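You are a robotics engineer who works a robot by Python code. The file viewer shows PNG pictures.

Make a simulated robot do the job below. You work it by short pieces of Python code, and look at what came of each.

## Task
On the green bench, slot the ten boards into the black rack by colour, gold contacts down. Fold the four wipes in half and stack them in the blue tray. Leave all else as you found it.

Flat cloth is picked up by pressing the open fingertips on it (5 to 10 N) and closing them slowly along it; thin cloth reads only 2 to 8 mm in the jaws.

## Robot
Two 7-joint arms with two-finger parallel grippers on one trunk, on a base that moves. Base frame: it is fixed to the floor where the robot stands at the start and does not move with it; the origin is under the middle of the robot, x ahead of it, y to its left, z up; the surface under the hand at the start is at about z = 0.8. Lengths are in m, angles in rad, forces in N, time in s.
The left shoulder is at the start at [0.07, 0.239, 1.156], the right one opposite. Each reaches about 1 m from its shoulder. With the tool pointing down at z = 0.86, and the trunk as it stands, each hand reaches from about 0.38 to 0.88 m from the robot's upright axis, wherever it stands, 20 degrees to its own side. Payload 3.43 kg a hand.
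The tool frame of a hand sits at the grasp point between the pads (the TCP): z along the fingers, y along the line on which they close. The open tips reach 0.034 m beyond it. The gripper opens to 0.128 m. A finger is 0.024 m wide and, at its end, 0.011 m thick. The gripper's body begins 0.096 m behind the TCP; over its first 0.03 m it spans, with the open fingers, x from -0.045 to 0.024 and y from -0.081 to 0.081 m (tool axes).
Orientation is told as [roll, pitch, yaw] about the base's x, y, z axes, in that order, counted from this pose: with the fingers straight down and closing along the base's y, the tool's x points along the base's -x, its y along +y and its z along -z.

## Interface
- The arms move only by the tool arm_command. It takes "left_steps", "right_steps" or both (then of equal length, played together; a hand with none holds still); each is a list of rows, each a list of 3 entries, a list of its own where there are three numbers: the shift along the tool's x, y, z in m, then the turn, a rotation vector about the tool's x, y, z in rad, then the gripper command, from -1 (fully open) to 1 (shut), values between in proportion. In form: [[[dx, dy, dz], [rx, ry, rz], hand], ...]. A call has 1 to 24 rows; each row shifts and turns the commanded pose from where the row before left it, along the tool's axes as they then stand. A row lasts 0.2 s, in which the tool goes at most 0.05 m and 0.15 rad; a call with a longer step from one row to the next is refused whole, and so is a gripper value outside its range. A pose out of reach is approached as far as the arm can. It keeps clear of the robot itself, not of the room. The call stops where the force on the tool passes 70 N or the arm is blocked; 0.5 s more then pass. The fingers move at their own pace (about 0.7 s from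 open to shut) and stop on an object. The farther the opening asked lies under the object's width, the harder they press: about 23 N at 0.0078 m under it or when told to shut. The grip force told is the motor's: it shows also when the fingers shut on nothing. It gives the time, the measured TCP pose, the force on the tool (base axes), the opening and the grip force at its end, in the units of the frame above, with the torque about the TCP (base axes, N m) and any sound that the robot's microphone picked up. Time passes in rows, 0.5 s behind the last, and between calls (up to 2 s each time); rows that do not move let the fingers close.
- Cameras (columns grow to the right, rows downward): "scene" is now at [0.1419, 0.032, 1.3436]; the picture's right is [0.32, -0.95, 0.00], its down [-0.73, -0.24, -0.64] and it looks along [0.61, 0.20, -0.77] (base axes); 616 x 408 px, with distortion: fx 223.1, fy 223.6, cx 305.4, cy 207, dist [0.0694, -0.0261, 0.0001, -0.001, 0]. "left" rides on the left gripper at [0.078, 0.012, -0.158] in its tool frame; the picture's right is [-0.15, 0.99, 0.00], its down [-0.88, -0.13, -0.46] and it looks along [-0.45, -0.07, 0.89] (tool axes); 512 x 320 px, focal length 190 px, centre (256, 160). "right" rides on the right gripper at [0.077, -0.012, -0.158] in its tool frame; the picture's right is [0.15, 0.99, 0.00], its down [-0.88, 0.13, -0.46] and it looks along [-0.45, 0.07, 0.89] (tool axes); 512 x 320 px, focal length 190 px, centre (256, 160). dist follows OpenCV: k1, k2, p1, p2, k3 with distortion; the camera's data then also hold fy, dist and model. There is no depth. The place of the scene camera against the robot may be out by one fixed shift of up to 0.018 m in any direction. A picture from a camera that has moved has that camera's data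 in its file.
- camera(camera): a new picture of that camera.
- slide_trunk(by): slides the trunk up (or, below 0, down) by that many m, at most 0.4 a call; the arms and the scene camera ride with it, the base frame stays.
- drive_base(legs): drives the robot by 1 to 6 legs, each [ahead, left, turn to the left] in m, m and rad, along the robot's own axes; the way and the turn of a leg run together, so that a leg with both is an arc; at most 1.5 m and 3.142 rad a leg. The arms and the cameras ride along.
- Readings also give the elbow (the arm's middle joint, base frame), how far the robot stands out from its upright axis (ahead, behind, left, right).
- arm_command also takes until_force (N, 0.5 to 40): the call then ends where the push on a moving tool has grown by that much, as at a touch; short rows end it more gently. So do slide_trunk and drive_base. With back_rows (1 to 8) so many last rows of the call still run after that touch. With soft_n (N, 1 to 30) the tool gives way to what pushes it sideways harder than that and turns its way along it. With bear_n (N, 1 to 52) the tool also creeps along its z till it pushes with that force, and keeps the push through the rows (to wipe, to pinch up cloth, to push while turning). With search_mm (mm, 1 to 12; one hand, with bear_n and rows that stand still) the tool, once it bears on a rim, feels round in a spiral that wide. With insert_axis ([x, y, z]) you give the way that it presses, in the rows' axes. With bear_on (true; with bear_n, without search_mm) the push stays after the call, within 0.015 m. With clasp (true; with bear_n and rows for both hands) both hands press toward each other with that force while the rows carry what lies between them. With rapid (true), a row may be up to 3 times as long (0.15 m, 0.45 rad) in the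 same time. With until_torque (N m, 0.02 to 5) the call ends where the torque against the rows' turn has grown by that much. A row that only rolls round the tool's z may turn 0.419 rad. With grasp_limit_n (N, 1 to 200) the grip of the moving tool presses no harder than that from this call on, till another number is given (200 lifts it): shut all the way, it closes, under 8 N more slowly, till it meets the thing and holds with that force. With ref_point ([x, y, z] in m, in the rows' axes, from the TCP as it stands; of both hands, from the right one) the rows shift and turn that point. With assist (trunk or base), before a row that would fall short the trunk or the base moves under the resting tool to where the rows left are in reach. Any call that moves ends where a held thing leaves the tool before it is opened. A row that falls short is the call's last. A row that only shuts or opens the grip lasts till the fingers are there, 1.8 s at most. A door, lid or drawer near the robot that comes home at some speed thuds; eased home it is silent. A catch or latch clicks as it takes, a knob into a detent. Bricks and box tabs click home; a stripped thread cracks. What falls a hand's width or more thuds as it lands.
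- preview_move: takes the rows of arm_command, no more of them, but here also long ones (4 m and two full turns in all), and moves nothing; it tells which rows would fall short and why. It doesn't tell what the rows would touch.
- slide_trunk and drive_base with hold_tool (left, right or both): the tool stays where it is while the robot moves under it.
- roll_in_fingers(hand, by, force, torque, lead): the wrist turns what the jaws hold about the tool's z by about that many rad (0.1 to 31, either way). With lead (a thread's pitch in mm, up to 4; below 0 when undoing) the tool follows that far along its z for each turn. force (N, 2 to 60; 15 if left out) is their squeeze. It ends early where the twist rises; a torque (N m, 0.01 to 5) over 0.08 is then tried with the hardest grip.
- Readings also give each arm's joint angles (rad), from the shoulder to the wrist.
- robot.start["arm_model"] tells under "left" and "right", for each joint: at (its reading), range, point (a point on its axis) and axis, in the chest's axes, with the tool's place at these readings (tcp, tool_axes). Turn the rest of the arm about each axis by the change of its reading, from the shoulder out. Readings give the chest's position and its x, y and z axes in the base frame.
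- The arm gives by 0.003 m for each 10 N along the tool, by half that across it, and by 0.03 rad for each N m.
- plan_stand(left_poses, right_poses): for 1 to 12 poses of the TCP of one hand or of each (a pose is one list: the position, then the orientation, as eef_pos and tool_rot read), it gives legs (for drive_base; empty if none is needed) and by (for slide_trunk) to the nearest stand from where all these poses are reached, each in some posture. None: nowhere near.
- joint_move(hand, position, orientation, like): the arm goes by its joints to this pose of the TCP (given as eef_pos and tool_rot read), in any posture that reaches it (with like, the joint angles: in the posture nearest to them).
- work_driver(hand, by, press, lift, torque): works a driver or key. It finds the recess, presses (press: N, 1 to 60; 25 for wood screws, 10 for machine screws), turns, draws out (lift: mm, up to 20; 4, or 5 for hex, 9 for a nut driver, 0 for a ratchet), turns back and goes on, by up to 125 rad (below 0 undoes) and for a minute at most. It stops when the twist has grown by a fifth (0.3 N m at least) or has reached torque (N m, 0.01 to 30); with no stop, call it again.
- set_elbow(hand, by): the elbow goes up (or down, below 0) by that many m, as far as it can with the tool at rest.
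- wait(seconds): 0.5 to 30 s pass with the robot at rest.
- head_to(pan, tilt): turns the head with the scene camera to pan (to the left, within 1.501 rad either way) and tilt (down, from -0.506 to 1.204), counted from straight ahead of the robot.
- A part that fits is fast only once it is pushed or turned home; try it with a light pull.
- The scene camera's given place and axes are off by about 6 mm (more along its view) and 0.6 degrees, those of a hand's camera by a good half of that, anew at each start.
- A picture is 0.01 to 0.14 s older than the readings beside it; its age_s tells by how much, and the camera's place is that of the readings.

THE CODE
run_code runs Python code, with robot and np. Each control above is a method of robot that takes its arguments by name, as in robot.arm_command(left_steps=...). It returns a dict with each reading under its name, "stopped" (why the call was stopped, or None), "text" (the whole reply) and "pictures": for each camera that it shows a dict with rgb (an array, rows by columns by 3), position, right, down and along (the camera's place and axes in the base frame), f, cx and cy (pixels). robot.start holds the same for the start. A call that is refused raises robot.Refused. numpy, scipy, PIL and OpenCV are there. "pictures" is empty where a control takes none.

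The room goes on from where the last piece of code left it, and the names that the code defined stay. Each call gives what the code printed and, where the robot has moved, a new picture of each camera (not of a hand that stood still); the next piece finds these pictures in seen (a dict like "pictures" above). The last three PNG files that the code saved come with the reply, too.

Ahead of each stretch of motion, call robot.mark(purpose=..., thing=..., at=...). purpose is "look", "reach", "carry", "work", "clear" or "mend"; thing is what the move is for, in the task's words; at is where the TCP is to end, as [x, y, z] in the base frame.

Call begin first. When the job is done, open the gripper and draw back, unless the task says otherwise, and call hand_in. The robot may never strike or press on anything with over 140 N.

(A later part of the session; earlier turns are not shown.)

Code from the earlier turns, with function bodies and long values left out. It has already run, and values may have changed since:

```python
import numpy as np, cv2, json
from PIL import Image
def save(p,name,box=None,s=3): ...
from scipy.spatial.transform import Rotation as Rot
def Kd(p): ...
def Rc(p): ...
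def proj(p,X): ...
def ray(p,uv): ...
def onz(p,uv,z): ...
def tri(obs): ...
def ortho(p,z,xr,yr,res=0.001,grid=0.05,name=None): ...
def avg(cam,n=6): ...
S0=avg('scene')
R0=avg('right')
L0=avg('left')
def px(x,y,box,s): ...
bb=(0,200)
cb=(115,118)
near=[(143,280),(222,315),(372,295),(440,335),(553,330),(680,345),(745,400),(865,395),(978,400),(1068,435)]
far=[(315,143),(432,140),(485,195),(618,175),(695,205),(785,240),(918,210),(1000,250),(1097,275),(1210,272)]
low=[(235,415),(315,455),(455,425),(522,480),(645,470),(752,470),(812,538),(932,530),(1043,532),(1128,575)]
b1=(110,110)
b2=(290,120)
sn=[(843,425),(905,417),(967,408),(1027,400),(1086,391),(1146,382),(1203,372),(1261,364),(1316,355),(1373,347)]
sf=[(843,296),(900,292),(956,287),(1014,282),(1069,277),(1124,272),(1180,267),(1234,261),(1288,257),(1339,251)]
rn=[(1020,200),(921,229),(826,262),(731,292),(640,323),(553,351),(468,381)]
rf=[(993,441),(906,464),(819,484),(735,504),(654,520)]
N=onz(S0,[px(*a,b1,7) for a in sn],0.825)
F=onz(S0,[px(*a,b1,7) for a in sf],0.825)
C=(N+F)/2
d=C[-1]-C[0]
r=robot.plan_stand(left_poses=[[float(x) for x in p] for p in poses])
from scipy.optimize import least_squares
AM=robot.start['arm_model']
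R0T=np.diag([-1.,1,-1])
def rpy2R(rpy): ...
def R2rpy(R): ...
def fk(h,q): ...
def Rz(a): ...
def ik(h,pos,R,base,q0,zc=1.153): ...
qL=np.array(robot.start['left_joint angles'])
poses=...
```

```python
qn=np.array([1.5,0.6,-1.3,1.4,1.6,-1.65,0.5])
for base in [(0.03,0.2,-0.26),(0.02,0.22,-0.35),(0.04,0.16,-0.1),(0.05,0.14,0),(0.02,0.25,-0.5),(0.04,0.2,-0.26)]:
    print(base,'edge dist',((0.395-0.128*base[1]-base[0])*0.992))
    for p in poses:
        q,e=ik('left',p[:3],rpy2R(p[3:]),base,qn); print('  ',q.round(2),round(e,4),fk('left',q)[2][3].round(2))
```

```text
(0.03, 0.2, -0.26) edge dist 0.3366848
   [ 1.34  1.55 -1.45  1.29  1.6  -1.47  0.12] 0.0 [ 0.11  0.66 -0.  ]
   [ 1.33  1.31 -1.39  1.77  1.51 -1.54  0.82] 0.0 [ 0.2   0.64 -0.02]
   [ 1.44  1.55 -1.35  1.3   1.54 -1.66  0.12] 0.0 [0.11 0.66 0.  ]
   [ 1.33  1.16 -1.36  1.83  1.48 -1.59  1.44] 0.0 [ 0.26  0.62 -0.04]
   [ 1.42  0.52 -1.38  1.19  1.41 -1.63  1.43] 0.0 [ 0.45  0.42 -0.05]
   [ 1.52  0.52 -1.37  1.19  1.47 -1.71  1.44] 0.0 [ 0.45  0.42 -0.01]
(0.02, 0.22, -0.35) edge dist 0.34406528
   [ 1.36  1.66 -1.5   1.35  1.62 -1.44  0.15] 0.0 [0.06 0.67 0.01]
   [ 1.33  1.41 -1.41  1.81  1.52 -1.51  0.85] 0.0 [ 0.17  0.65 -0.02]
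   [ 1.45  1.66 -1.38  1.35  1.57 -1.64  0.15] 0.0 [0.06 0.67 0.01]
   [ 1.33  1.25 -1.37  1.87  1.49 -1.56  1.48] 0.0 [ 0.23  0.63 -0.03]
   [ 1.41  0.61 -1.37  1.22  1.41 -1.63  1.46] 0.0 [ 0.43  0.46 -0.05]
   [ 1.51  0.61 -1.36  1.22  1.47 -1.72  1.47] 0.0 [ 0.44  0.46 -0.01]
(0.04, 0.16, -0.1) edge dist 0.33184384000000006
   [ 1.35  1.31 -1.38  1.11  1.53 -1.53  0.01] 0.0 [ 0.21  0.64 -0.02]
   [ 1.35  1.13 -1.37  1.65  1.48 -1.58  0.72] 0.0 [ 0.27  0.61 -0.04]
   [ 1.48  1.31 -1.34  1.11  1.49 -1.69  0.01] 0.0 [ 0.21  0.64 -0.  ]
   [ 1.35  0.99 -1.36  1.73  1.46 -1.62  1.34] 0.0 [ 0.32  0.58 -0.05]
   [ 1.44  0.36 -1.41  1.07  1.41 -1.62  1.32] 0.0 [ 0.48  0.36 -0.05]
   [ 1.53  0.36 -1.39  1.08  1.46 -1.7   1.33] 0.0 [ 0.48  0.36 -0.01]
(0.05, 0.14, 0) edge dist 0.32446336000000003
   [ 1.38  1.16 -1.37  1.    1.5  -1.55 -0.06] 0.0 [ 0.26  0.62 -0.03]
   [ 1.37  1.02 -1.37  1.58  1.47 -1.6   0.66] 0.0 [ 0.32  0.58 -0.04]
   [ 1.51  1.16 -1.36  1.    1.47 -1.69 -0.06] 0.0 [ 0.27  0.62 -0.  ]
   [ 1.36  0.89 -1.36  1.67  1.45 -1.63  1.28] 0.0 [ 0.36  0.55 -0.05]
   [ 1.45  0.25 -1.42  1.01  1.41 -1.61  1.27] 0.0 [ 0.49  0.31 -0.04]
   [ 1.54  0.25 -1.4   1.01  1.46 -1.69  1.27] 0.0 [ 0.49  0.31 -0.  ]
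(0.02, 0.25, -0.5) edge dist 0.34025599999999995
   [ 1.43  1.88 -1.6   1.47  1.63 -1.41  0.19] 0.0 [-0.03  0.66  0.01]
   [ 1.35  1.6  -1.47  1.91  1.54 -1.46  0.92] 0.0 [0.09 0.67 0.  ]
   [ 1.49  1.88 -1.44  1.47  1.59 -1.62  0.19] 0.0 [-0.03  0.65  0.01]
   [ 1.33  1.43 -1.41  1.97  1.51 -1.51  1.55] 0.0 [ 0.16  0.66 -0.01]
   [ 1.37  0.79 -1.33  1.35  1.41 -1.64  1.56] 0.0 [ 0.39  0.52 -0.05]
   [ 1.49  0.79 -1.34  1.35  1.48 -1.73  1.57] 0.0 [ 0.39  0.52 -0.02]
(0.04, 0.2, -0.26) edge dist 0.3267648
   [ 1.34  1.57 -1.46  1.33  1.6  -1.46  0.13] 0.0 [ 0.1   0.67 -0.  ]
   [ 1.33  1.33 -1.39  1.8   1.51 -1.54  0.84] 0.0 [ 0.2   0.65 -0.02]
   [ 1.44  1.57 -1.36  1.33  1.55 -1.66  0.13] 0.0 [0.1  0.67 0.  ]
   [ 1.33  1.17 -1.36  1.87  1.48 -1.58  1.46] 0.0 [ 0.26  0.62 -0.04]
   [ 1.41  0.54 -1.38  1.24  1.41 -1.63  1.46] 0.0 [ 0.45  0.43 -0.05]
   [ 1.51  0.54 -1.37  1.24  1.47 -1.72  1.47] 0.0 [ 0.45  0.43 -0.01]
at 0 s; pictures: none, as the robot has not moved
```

```python
ST={}
def upd(r,show=True):
    ST.update({k:v for k,v in r.items() if k!='pictures'})
    if show: brief(r)
    return r
def brief(r):
    s='t=%.1f stop=%s'%(r.get('t',-1),r.get('stopped'))
    for h in('left','right'):
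        if h+'_eef_pos' in r:
            s+='\n  %s p=%s r=%s F=%s M=%s o=%.4f g=%.1f'%(h,r[h+'_eef_pos'],r[h+'_tool_rot'],r[h+'_contact_force'],r[h+'_moment'],r[h+'_opening'],r[h+'_grasp_force'])
    known=set(robot.start.keys())
    for k,v in r.items():
        if k not in known: s+='\n  %s: %s'%(k,v)
    print(s)
upd(robot.start,False)
robot.mark(purpose='reach',thing='boards in the white holder',at=[0.38,0.66,1.0])
r=upd(robot.drive_base(legs=[[0.035,0.16,0.0]],hold_tool='right'))
print(r['text'])
```

```text
t=4.1 stop=None
  left p=[0.3801, 0.6585, 1.0011] r=[-0.002, 0.002, 0.0] F=[0.7, 0.2, -0.1] M=[-0.04, 0.12, -0.01] o=0.1282 g=0.1
  right p=[0.6104, 0.0394, 1.0095] r=[-0.002, 0.004, 0.0] F=[0.0, -0.4, -0.1] M=[0.08, 0.01, 0.01] o=0.1282 g=0.1
t: 4.1
left_eef_pos: [0.3801, 0.6585, 1.0011]
left_tool_rot: [-0.002, 0.002, 0.0]
left_contact_force: [0.7, 0.2, -0.1]
left_moment: [-0.04, 0.12, -0.01]
left_opening: 0.1282
left_grasp_force: 0.1
left_joint angles: [-0.827, 1.468, 1.157, 2.29, 1.738, -1.862, 0.656]
left_elbow: [0.103, 0.828, 1.137]
right_eef_pos: [0.6104, 0.0394, 1.0095]
right_tool_rot: [-0.002, 0.004, 0.0]
right_contact_force: [0.0, -0.4, -0.1]
right_moment: [0.08, 0.01, 0.01]
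right_opening: 0.1282
right_grasp_force: 0.1
right_joint angles: [1.669, 0.541, -1.457, 1.826, -1.447, 1.709, -1.845]
right_elbow: [0.486, -0.2739, 1.198]
trunk travel left (down, up): [-0.637, 0.303]
robot x, y, heading: [0.0366, 0.1607, -0.001]
stands out: [0.62, 0.3, 0.74, 0.5]
chest position: [0.0383, 0.1605, 1.1561]
chest axes: [[1.0, -0.0001, -0.0032], [0.0001, 1.0, -0.0013], [0.0032, 0.0013, 1.0]]
head pan, tilt: [0.321, 0.874]
at 4 s; pictures: scene, left
```

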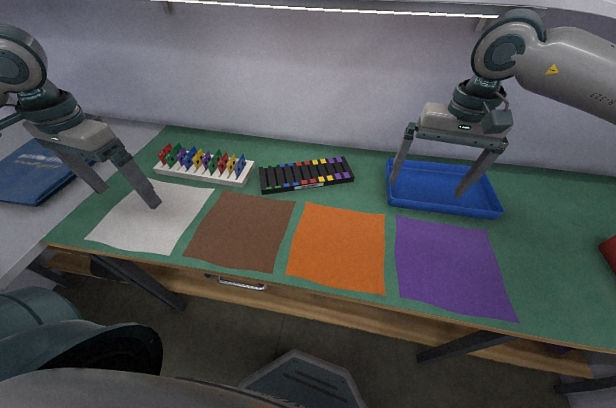

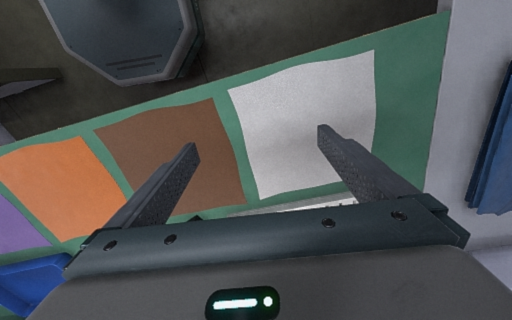

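```python
S1=avg('scene');L1=avg('left',10)
print(S1['position'])
save(S1,'a.png',s=2.5)
save(S1,'b.png',(140,130,370,205),s=6.5)
im=np.vstack([S0['rgb'][:60],S1['rgb'][:60]]);save(im,'c.png',s=2.5)
```

```text
scene std between 1.911646968256654
left std between 2.7382521220718186
[0.1764 0.1899 1.3436]
at 4 s; pictures: a.png, b.png, c.png
```

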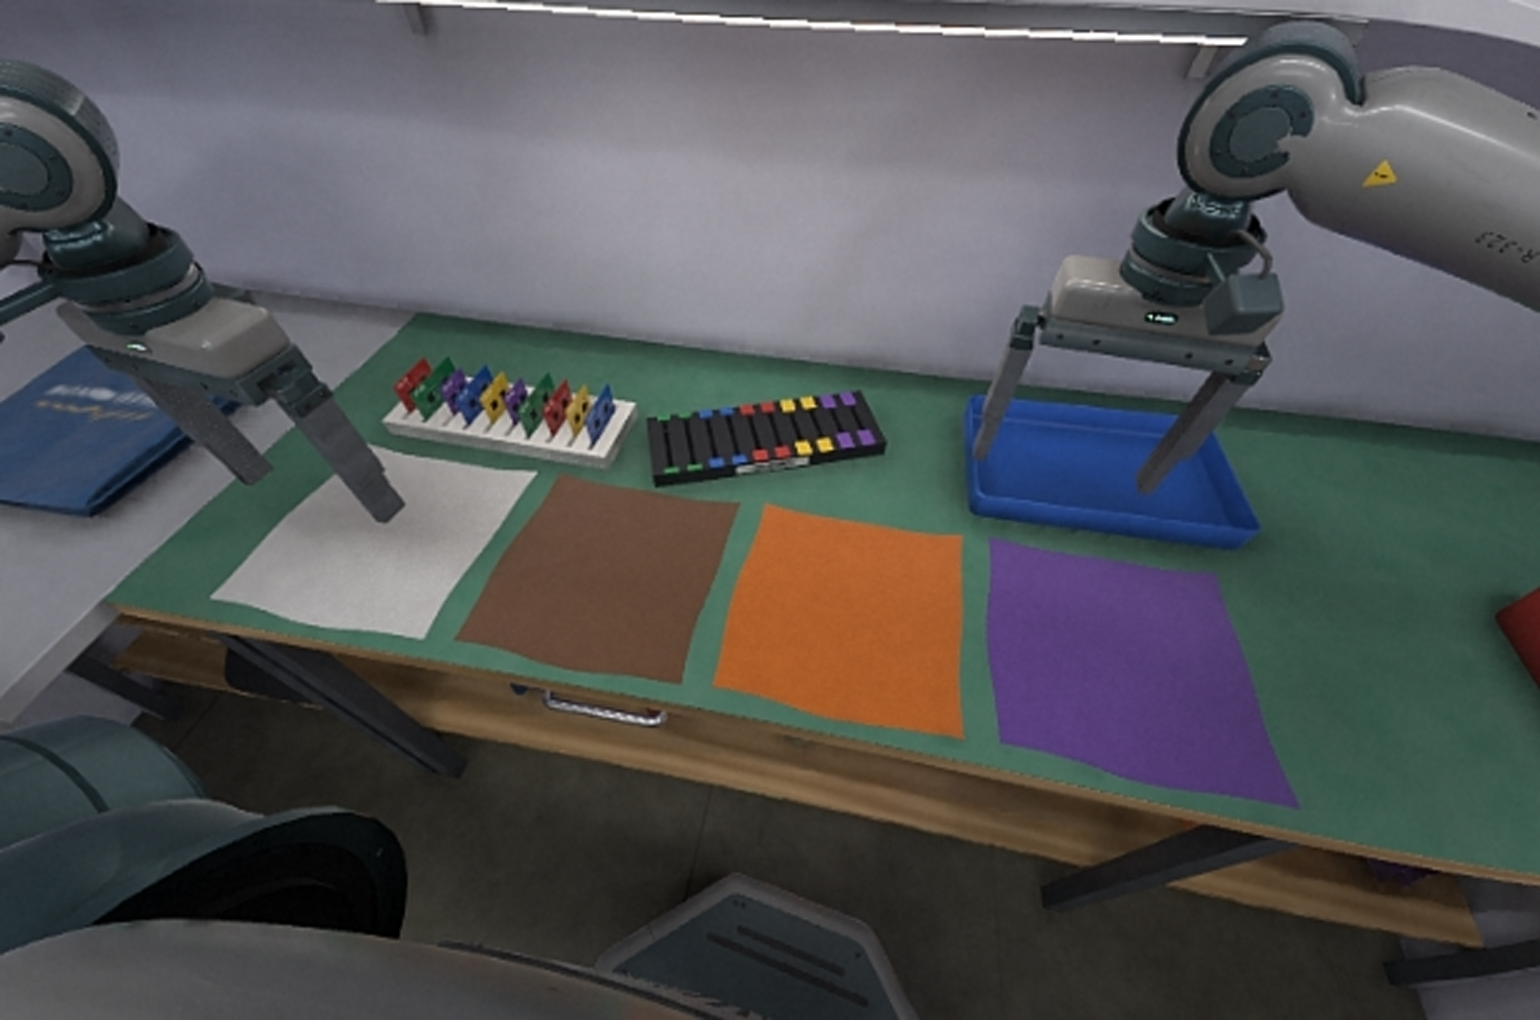

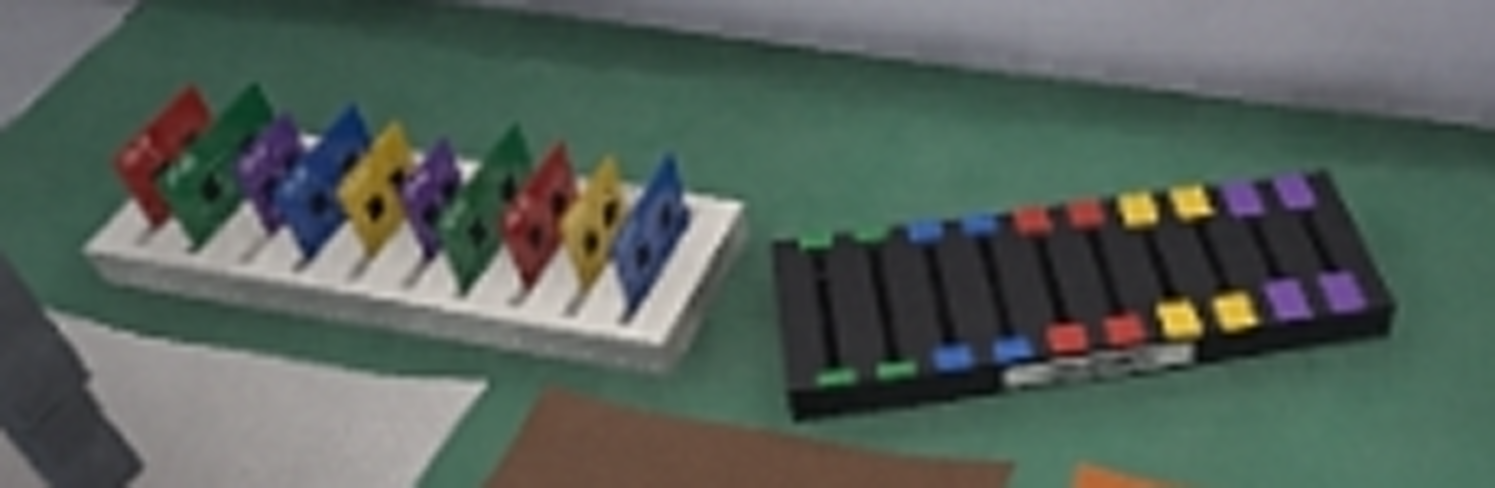

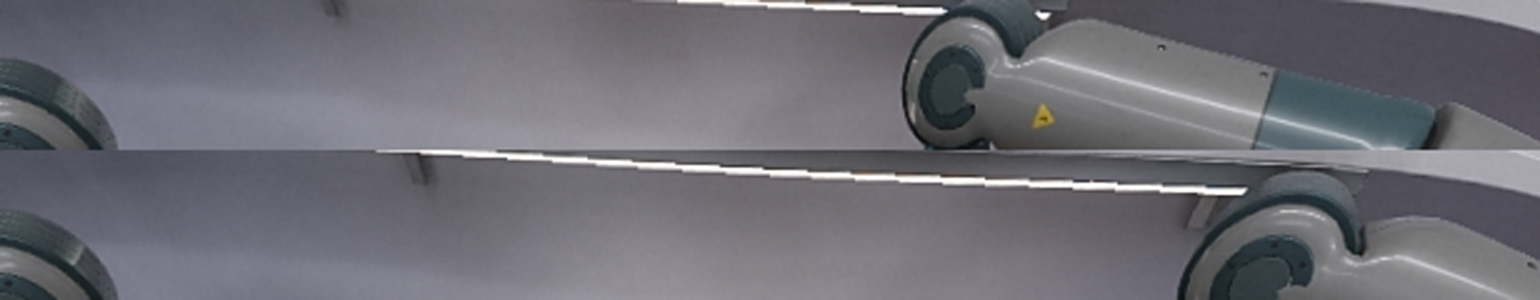

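```python
a=cv2.resize(S0['rgb'][0:40,330:470],None,fx=10,fy=10,interpolation=cv2.INTER_CUBIC)
b=cv2.resize(S1['rgb'][0:40,440:580],None,fx=10,fy=10,interpolation=cv2.INTER_CUBIC)
Image.fromarray(np.clip(np.vstack([a,b])*1.4,0,255).astype(np.uint8)).save('a.png')
o=(0,0)
print('bracket',tri([(S0,px(338,16,o,2.5)),(S1,px(423,34,o,2.5))]))
print('strip end',tri([(S0,px(1050,16,o,2.5)),(S1,px(1246,41,o,2.5))]))
print('shelf end',tri([(S0,px(1066,8,o,2.5)),(S1,px(1366,22,o,2.5))]))
print('wall line',onz(S1,[px(415,313,o,2.5),px(900,365,o,2.5),px(1500,437,o,2.5)],0.8))
for u,v in[(420,2),(800,22),(1240,41),(1000,0),(1366,22)]:
    d=ray(S1,px(u,v,o,2.5))[0]; print([ (S1['position']+d*(x-S1['position'][0])/d[0]).round(3) for x in (0.8,0.9,1.0)])
```

```text
bracket (array([0.8972, 0.8623, 1.1753]), [array([0.03, 0.15]), array([-0.02, -0.16])])
strip end (array([0.8906, 0.0019, 1.2244]), [array([-0.27,  0.82]), array([ 0.44, -0.86])])
shelf end (array([0.6824, 0.0019, 1.2671]), [array([ 0.99, -3.45]), array([-1.84,  3.64])])
wall line [[ 0.8529  1.0579  0.8   ]
 [ 0.9798  0.2251  0.8   ]
 [ 1.0625 -0.5837  0.8   ]]
[array([0.8  , 0.761, 1.223]), array([0.9  , 0.853, 1.204]), array([1.   , 0.944, 1.184])]
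[array([0.8  , 0.365, 1.233]), array([0.9  , 0.393, 1.215]), array([1.   , 0.421, 1.197])]
[array([0.8  , 0.03 , 1.238]), array([0.9  , 0.004, 1.221]), array([ 1.   , -0.022,  1.204])]
[array([0.8  , 0.204, 1.253]), array([0.9  , 0.207, 1.239]), array([1.   , 0.209, 1.224])]
[array([ 0.8  , -0.041,  1.254]), array([ 0.9  , -0.078,  1.24 ]), array([ 1.   , -0.116,  1.226])]
at 4 s; pictures: a.png
```

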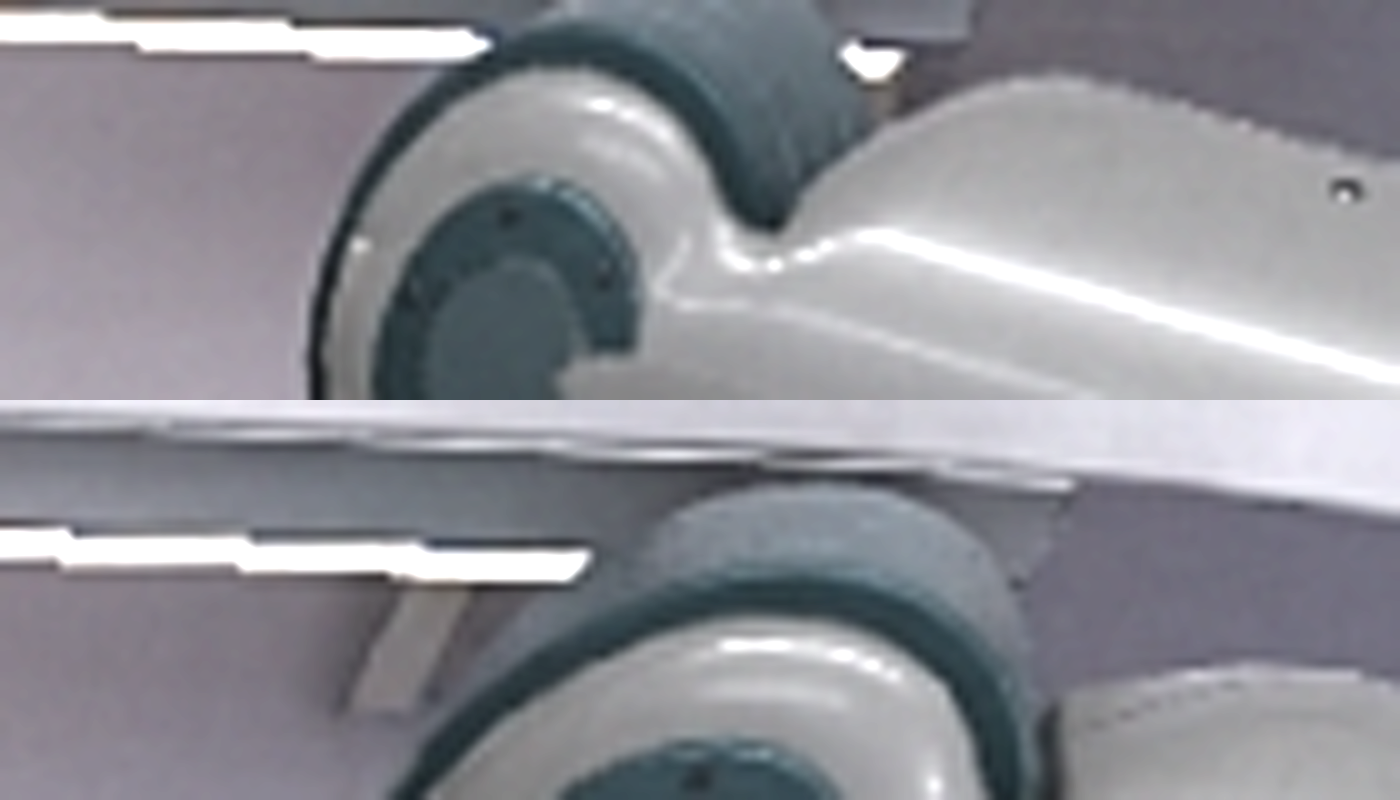

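```python
robot.mark(purpose='look',thing='lamp shelf above the black rack',at=ST['left_eef_pos'])
r=upd(robot.head_to(pan=0.321,tilt=0.72))
S2=avg('scene')
print({k:v for k,v in S2.items() if k!='rgb'})
save(S2,'a.png',s=2.5)
save(S2,'b.png',(420,20,600,110),s=8)
save(S2,'c.png',(100,10,280,100),s=8)
```

```text
t=5.2 stop=None
  left p=[0.38, 0.6585, 1.0011] r=[-0.002, 0.002, 0.0] F=[0.7, -0.5, -0.1] M=[0.07, 0.13, -0.01] o=0.1282 g=0.1
  right p=[0.6102, 0.0395, 1.0096] r=[-0.002, 0.004, 0.0] F=[-0.1, -0.4, -0.3] M=[0.09, -0.02, 0.01] o=0.1282 g=0.2
scene std between 1.9115176823247686
{'position': array([0.1857, 0.1931, 1.3587]), 'right': array([ 0.3159, -0.9488,  0.0003]), 'down': array([-0.6282, -0.2094, -0.7494]), 'along': array([ 0.711 ,  0.2366, -0.6622]), 'f': 223.1, 'cx': 305.4, 'cy': 207.0, 'fy': 223.6, 'dist': array([ 0.0694, -0.0261,  0.0001, -0.001 ,  0.    ]), 'model': 'radial', 'age_s': 0.04}
at 5 s; pictures: scene, a.png, b.png, c.png
```

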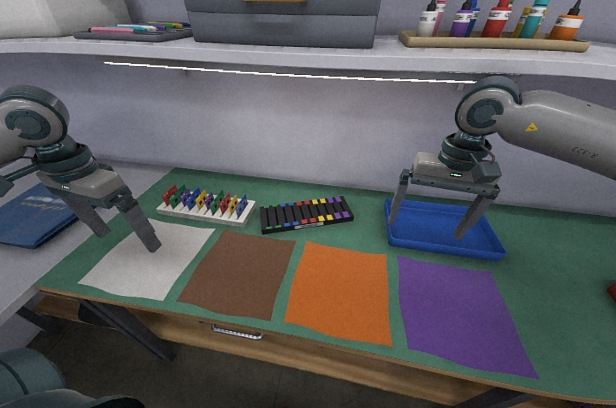

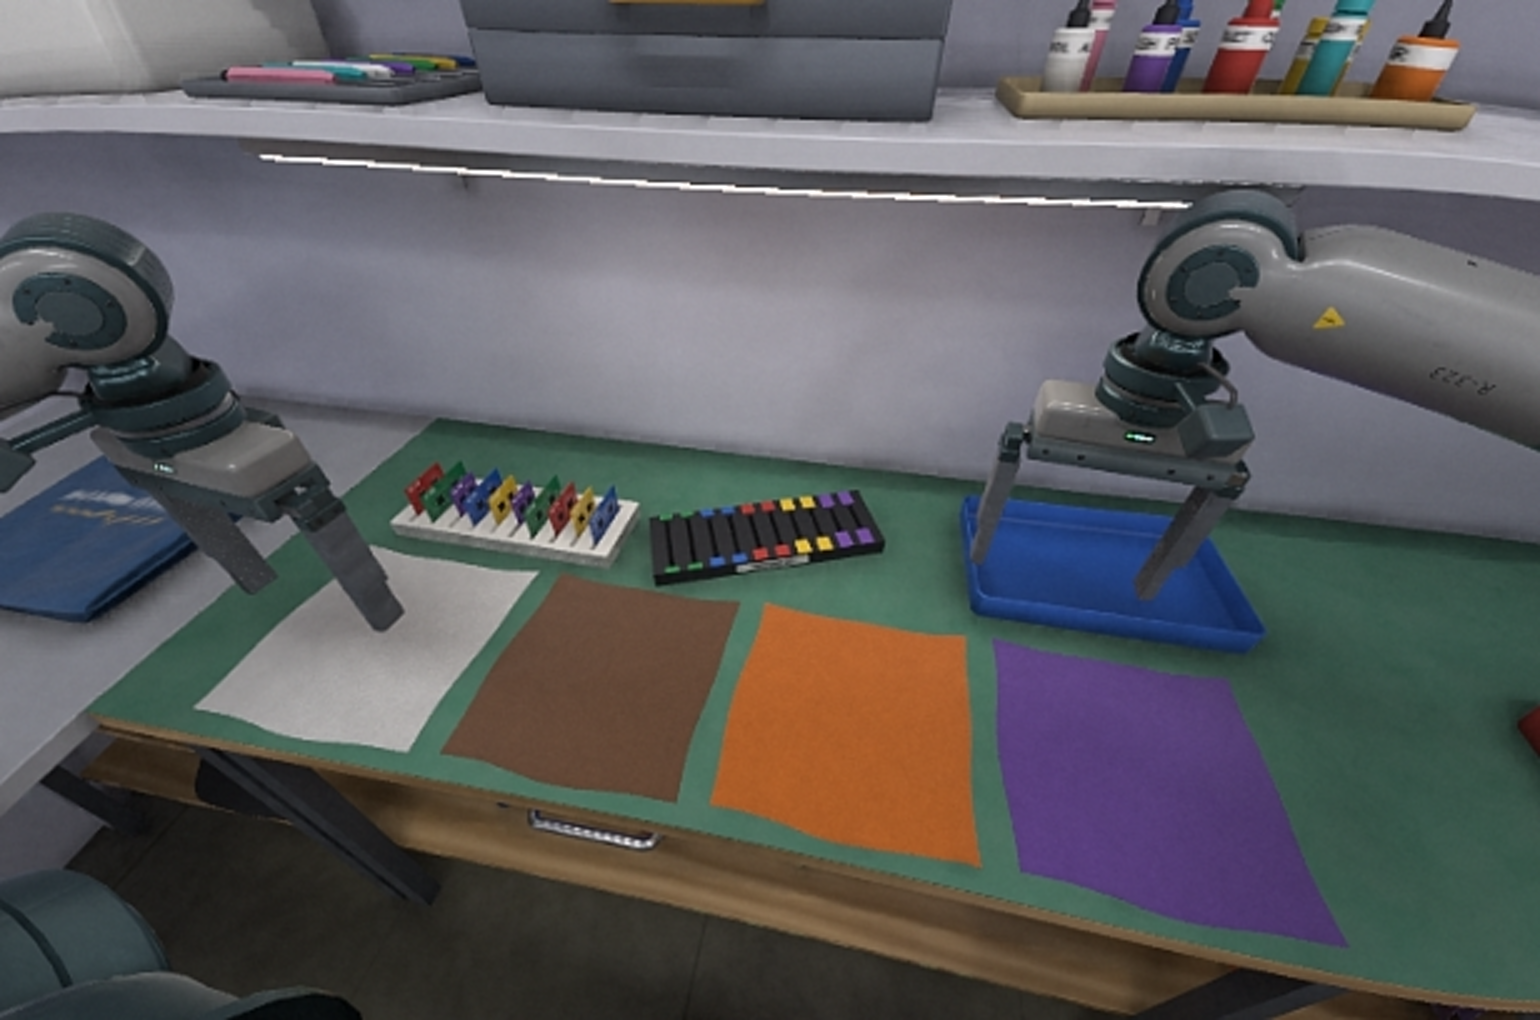

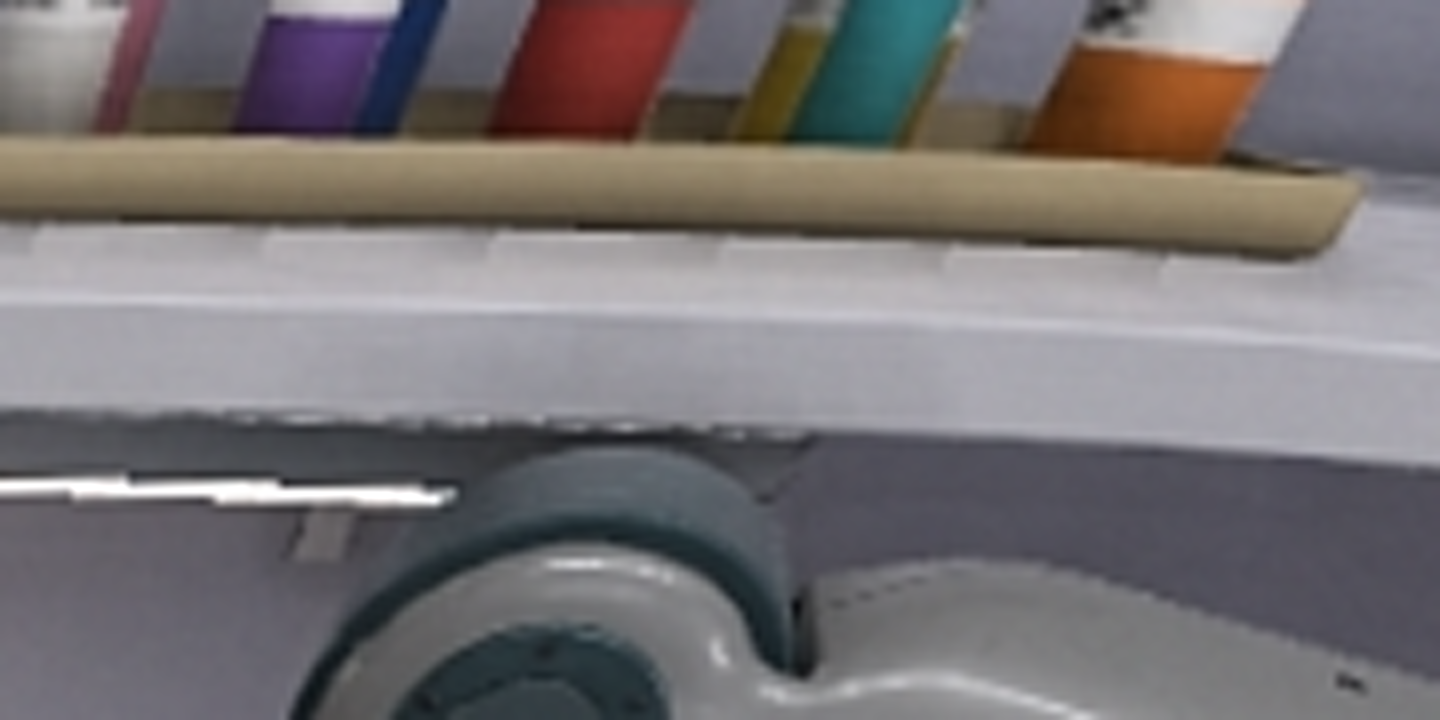

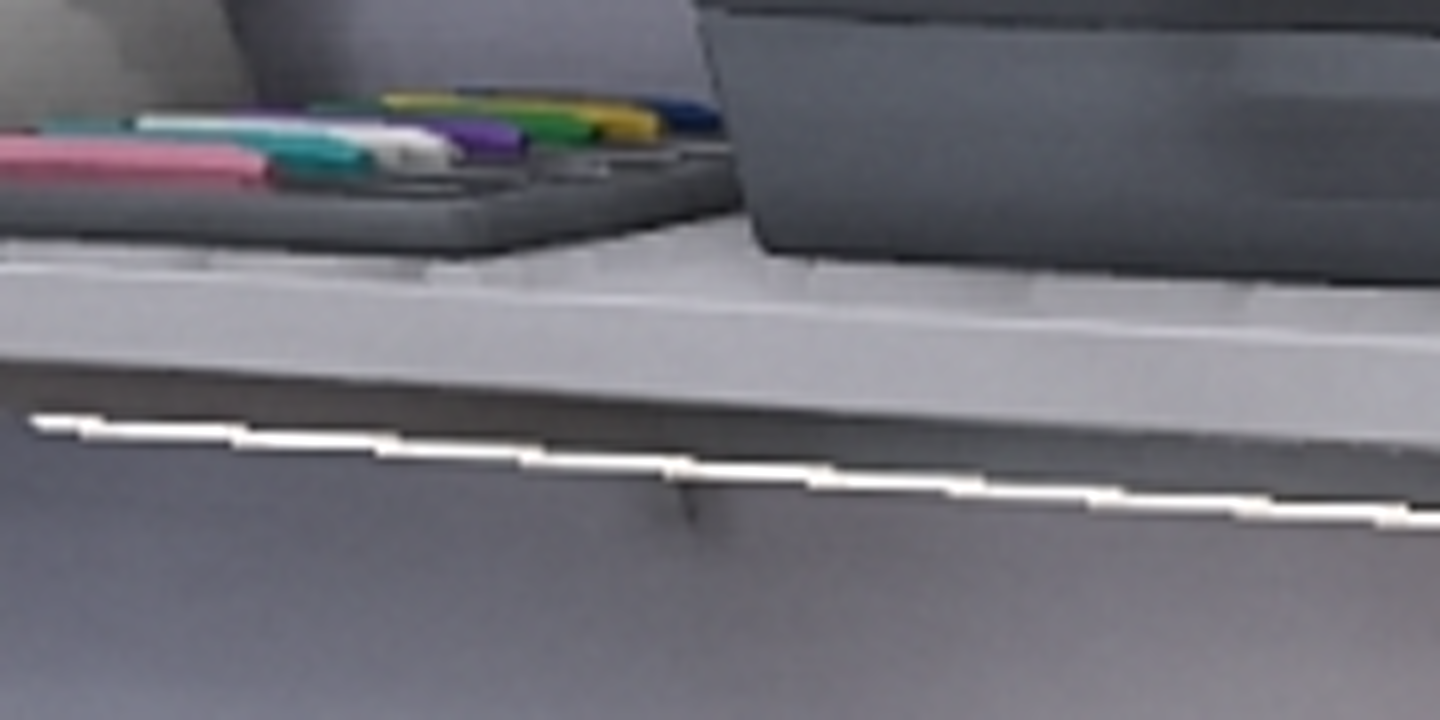

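```python
th=0.128; nB=np.array([np.cos(th),np.sin(th),0]); tB=np.array([-np.sin(th),np.cos(th),0])
W=onz(S2,[px(437,419,o,2.5),px(900,470,o,2.5),px(1500,540,o,2.5)],0.8); print(W,W@nB)
E=onz(S2,[px(92,712,o,2.5),px(700,838,o,2.5),px(1400,985,o,2.5)],0.8); print(E,E@nB)
wall=np.mean(W@nB)
def onn(p,uv,d):
    v=ray(p,uv)[0]; return p['position']+v*(d-p['position']@nB)/(v@nB)
bx=(420,20)
B=onn(S2,px(1400,205,bx,8),wall);print('shelf top at wall',B)
Ft=onz(S2,px(1400,355,bx,8),B[2])[0];print('front top',Ft,Ft@nB)
print('front bottom',onn(S2,px(1400,468,bx,8),Ft@nB))
for d in (0.7,0.75,0.8,0.85,0.9):
    print(d,[onn(p,uv,d)[2].round(4) for p,uv in[(S0,px(1500,24,o,2.5)),(S1,px(1500,37,o,2.5)),(S2,px(1400,468,bx,8))]])
print('strip end',tri([(S0,px(1050,16,o,2.5)),(S1,px(1246,41,o,2.5)),(S2,px(455,498,bx,8))]))
print('lamp corner',tri([(S0,px(970,38,(330,0),10)),(S1,px(1020,185,(440,0),10)),(S2,px(760,505,bx,8))]))
```

```text
[[ 0.8565  1.0507  0.8   ]
 [ 0.9725  0.216   0.8   ]
 [ 1.0673 -0.5962  0.8   ]] [0.9836 0.9921 0.9824]
[[ 0.272   0.9647  0.8   ]
 [ 0.3526  0.3098  0.8   ]
 [ 0.4299 -0.2383  0.8   ]] [0.3929 0.3892 0.396 ]
shelf top at wall [ 1.026  -0.2475  1.2859]
front top [ 0.7371 -0.1111  1.2859] 0.7168556723743315
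front bottom [ 0.7388 -0.1243  1.2659]
0.7 [np.float64(1.2684), np.float64(1.2692), np.float64(1.269)]
0.75 [np.float64(1.2616), np.float64(1.2618), np.float64(1.2599)]
0.8 [np.float64(1.2548), np.float64(1.2544), np.float64(1.2507)]
0.85 [np.float64(1.2481), np.float64(1.247), np.float64(1.2416)]
0.9 [np.float64(1.2413), np.float64(1.2395), np.float64(1.2325)]
strip end (array([0.8813, 0.003 , 1.2236]), [array([-1.02,  2.13]), array([0.42, 0.63]), array([ 0.73, -2.29])])
lamp corner (array([0.6875, 0.0007, 1.2602]), [array([-0.39,  1.1 ]), array([-0.79, -0.85]), array([ 1.35, -0.27])])
at 5 s; pictures: none, as the robot has not moved
```

```python
from scipy.spatial.transform import Slerp
from scipy.interpolate import PchipInterpolator
def pose(h): return np.array(ST[h+'_eef_pos'],float), rpy2R(ST[h+'_tool_rot'])
def g_of(o): return float(np.clip(1-o/0.064,-1,1))
def rows_from(p0,R0,seq):
    rows=[];p,R=np.array(p0),R0
    for pn,Rn,g in seq:
        rows.append([[float(x) for x in R.T@(np.array(pn)-p)],[float(x) for x in Rot.from_matrix(R.T@Rn).as_rotvec()],float(g)])
        p,R=np.array(pn),Rn
    return rows
def base_now(): return ST['robot x, y, heading']
def world_fk(h,q):
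    C=np.array(ST['chest axes']).T;c=np.array(ST['chest position'])
    p,R,pts=fk(h,q); return C@p+c,C@R,[C@x+c for x in pts]
# wrist housing radius from the picture
pw=world_fk('right',ST['right_joint angles'])[2][5]; print('wrist',pw,proj(S2,pw)*2.5)
for uv in [(1245,192),(1143,270)]:
    v=ray(S2,px(*uv,o,2.5))[0]; d=pw-S2['position']; print('miss dist',np.linalg.norm(d-(d@v)*v))
q0=np.array(ST['left_joint angles'])
tgt=[0.53,0.56,0.96];
q1,e=ik('left',tgt,rpy2R([0,0,0.11]),base_now(),[1.3,1.1,-1.3,2,1.5,-1.6,0.7]);print(q1,e)
for s in np.linspace(0,1,9):
    p,R,pts=world_fk('left',q0+s*(q1-q0)); print(p.round(3),R2rpy(R).round(2),pts[3].round(3),pts[5].round(3))
p0,Rr=pose('left')
seq=[([0.53,0.56,0.93],rpy2R([0,0,0.11]),0.78),([0.673,0.575,0.886],rpy2R([0,0,0.11]),0.78),([0.6,0.4,0.92],rpy2R([0,0,0.52]),0.78),([0.81,0.247,0.886],rpy2R([0,0,0.52]),0.78)]
print(robot.preview_move(left_steps=rows_from(p0,Rr,seq))['text'])
```

```text
wrist [0.6069 0.0375 1.2478] [[1247.031   260.1478]]
miss dist 0.03682020455136164
miss dist 0.04990886271259584
[ 1.4057  1.21   -1.2482  2.0657  1.6033 -1.7467  0.9605] 4.04891601242697e-07
[0.376 0.656 1.003] [ 0. -0. -0.] [0.103 0.827 1.138] [0.376 0.656 1.239]
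[0.384 0.654 0.987] [-0.05  0.    0.06] [0.105 0.825 1.117] [0.384 0.666 1.223]
[0.398 0.644 0.97 ] [-0.1   0.01  0.1 ] [0.117 0.823 1.097] [0.398 0.668 1.205]
[0.416 0.629 0.956] [-0.14  0.02  0.12] [0.137 0.819 1.08 ] [0.416 0.663 1.189]
[0.438 0.61  0.946] [-0.17  0.03  0.13] [0.164 0.814 1.071] [0.439 0.65  1.178]
[0.461 0.59  0.941] [-0.17  0.03  0.12] [0.196 0.808 1.07 ] [0.464 0.63  1.174]
[0.484 0.573 0.942] [-0.14  0.03  0.11] [0.23  0.802 1.081] [0.489 0.606 1.176]
[0.507 0.561 0.949] [-0.08  0.02  0.1 ] [0.26  0.795 1.104] [0.51  0.581 1.184]
[0.527 0.56  0.961] [-0.    0.    0.11] [0.284 0.787 1.138] [0.527 0.56  1.197]
left hand would fall short: row 4 (row 4: joint 1, 2 at its end (1 is at the shoulder); short by 0.207 m and 0.0 rad; another posture of the arm reaches the last pose; with assist the robot looks for a place from which the rows are in reach)
at 5 s; pictures: scene
```

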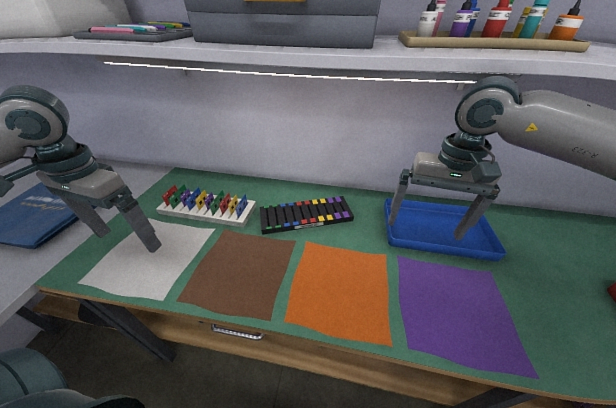

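```python
tgt=[0.545,0.56,0.955]
q1,e=ik('left',tgt,rpy2R([0,0,0.11]),base_now(),[1.25,1.1,-1.2,2,1.5,-1.6,0.7]);print(q1,e,world_fk('left',q1)[2][3])
robot.mark(purpose='reach',thing='blue board',at=tgt)
r=upd(robot.joint_move(hand='left',position=tgt,orientation=[0,0,0.11],like=[float(x) for x in q1]))
print(ST['left_joint angles'],ST['left_elbow'],ST['chest position'])
VIEWS=[]
def look(h='left',n=8,tag=''):
    ps=[robot.camera(camera=h) for i in range(n)]
    p=dict(ps[-1]['pictures'][h]); a=np.mean([q['pictures'][h]['rgb'].astype(float) for q in ps],0)
    p['rgb']=np.round(a).astype(np.uint8); p['flt']=a.astype(np.float32); p['tag']=tag; p['hand']=h
    if h!='scene':
        p['tp'],p['tR']=pose(h); p['open']=ST[h+'_opening']
    VIEWS.append(p); return p
print(robot.camera(camera='left')['text'])
V=look(tag='pre1'); save(V,'a.png',s=3)
```

```text
[ 1.3406  1.1752 -1.1774  2.0206  1.5732 -1.772   0.9396] 3.7359903437308196e-07 [0.2951 0.7812 1.1251]
t=12.3 stop=None
  left p=[0.5446, 0.5599, 0.9552] r=[-0.005, 0.0, 0.106] F=[-0.2, -0.2, -0.1] M=[0.01, -0.02, 0.0] o=0.1282 g=0.1
  right p=[0.6102, 0.0395, 1.0097] r=[-0.002, 0.004, 0.0] F=[0.0, -0.3, -0.4] M=[0.05, -0.01, 0.01] o=0.1282 g=0.1
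[1.374, 1.182, -1.213, 2.03, 1.581, -1.754, 0.942] [0.294, 0.783, 1.13] [0.0392, 0.1602, 1.1556]
taken
at 12 s; pictures: scene, left, a.png
```

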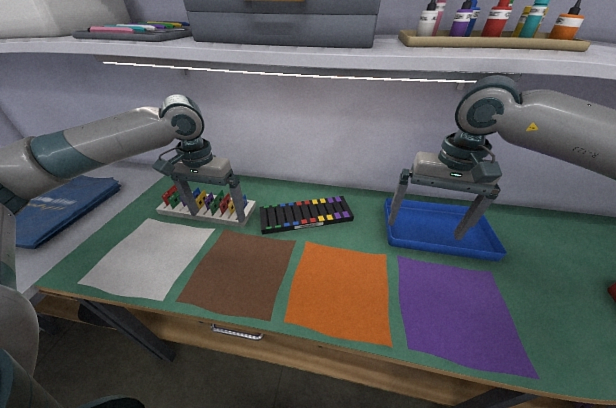

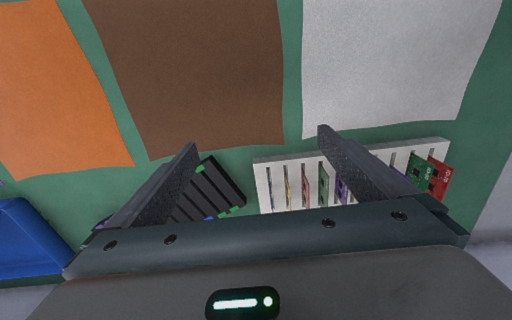

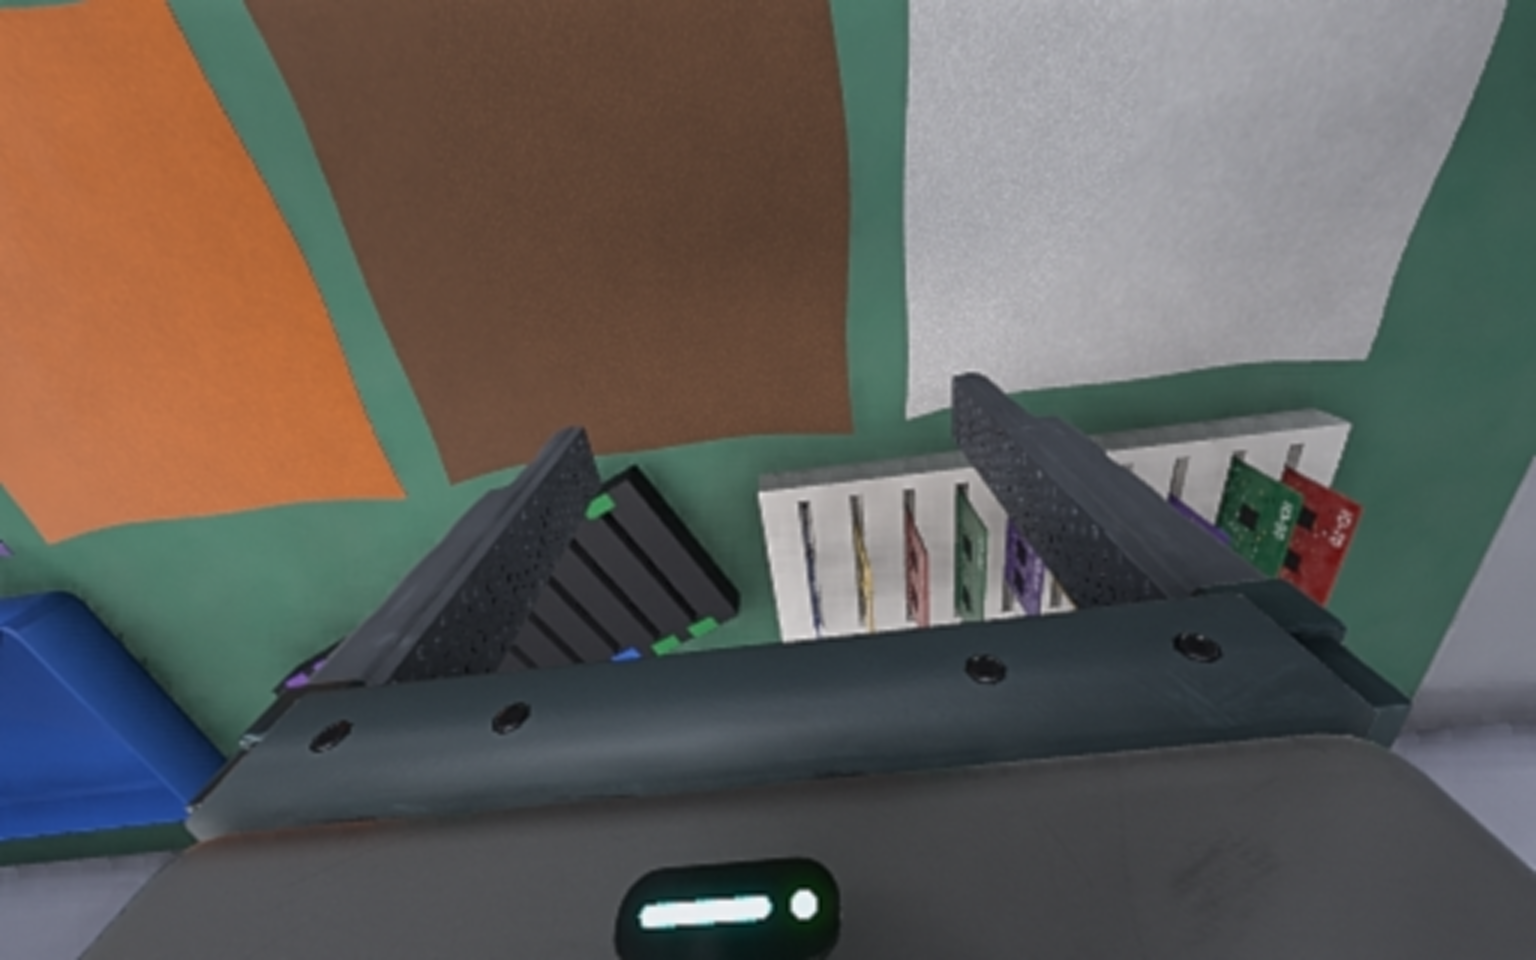

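```python
def cam_in_tool(p):
    return p['tR'].T@(p['position']-p['tp']), Rc(p)@p['tR']
print(cam_in_tool(V))
def overlay(p,pts,box,s,name=None,lines=None,gain=1.0,col=(255,0,255)):
    im=p.get('flt',p['rgb'])[box[1]:box[3],box[0]:box[2]].astype(np.float32)
    im=cv2.resize(im,None,fx=s,fy=s,interpolation=cv2.INTER_CUBIC)
    im=np.clip(255*(np.clip(im,0,255)/255)**(1/gain),0,255).astype(np.uint8).copy()
    def tt(X): return (proj(p,X)-np.array(box[:2])+0.5)*s-0.5
    if pts is not None and len(pts):
        for u in tt(pts): cv2.circle(im,(int(round(u[0]*16)),int(round(u[1]*16))),32,col,-1,cv2.LINE_AA,4)
    for L in (lines or []):
        u=np.round(tt(L)*16).astype(np.int32); cv2.polylines(im,[u],False,col,1,cv2.LINE_AA,4)
    if name: Image.fromarray(im).save(name)
    return im
def T(p,X): return np.array(X)@p['tR'].T+p['tp']
tips=[[sx*0.012,sy*0.0641,0.034] for sx in(1,-1) for sy in(1,-1)]
a=overlay(V,T(V,tips),(155,130,215,180),12,gain=1.6);b=overlay(V,T(V,tips),(305,115,365,165),12,gain=1.6)
Image.fromarray(np.hstack([a,b])).save('a.png')
ortho(V,0.825,(0.55,0.80),(0.25,0.92),res=0.00045,name='b.png')
overlay(V,None,(245,125,465,225),7,'c.png')
```

```text
(array([ 0.0776,  0.0109, -0.1587]), array([[-0.1447,  0.9895,  0.0006],
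       [-0.8809, -0.1285, -0.4555],
       [-0.4507, -0.0664,  0.8902]]))
at 12 s; pictures: a.png, b.png, c.png
```

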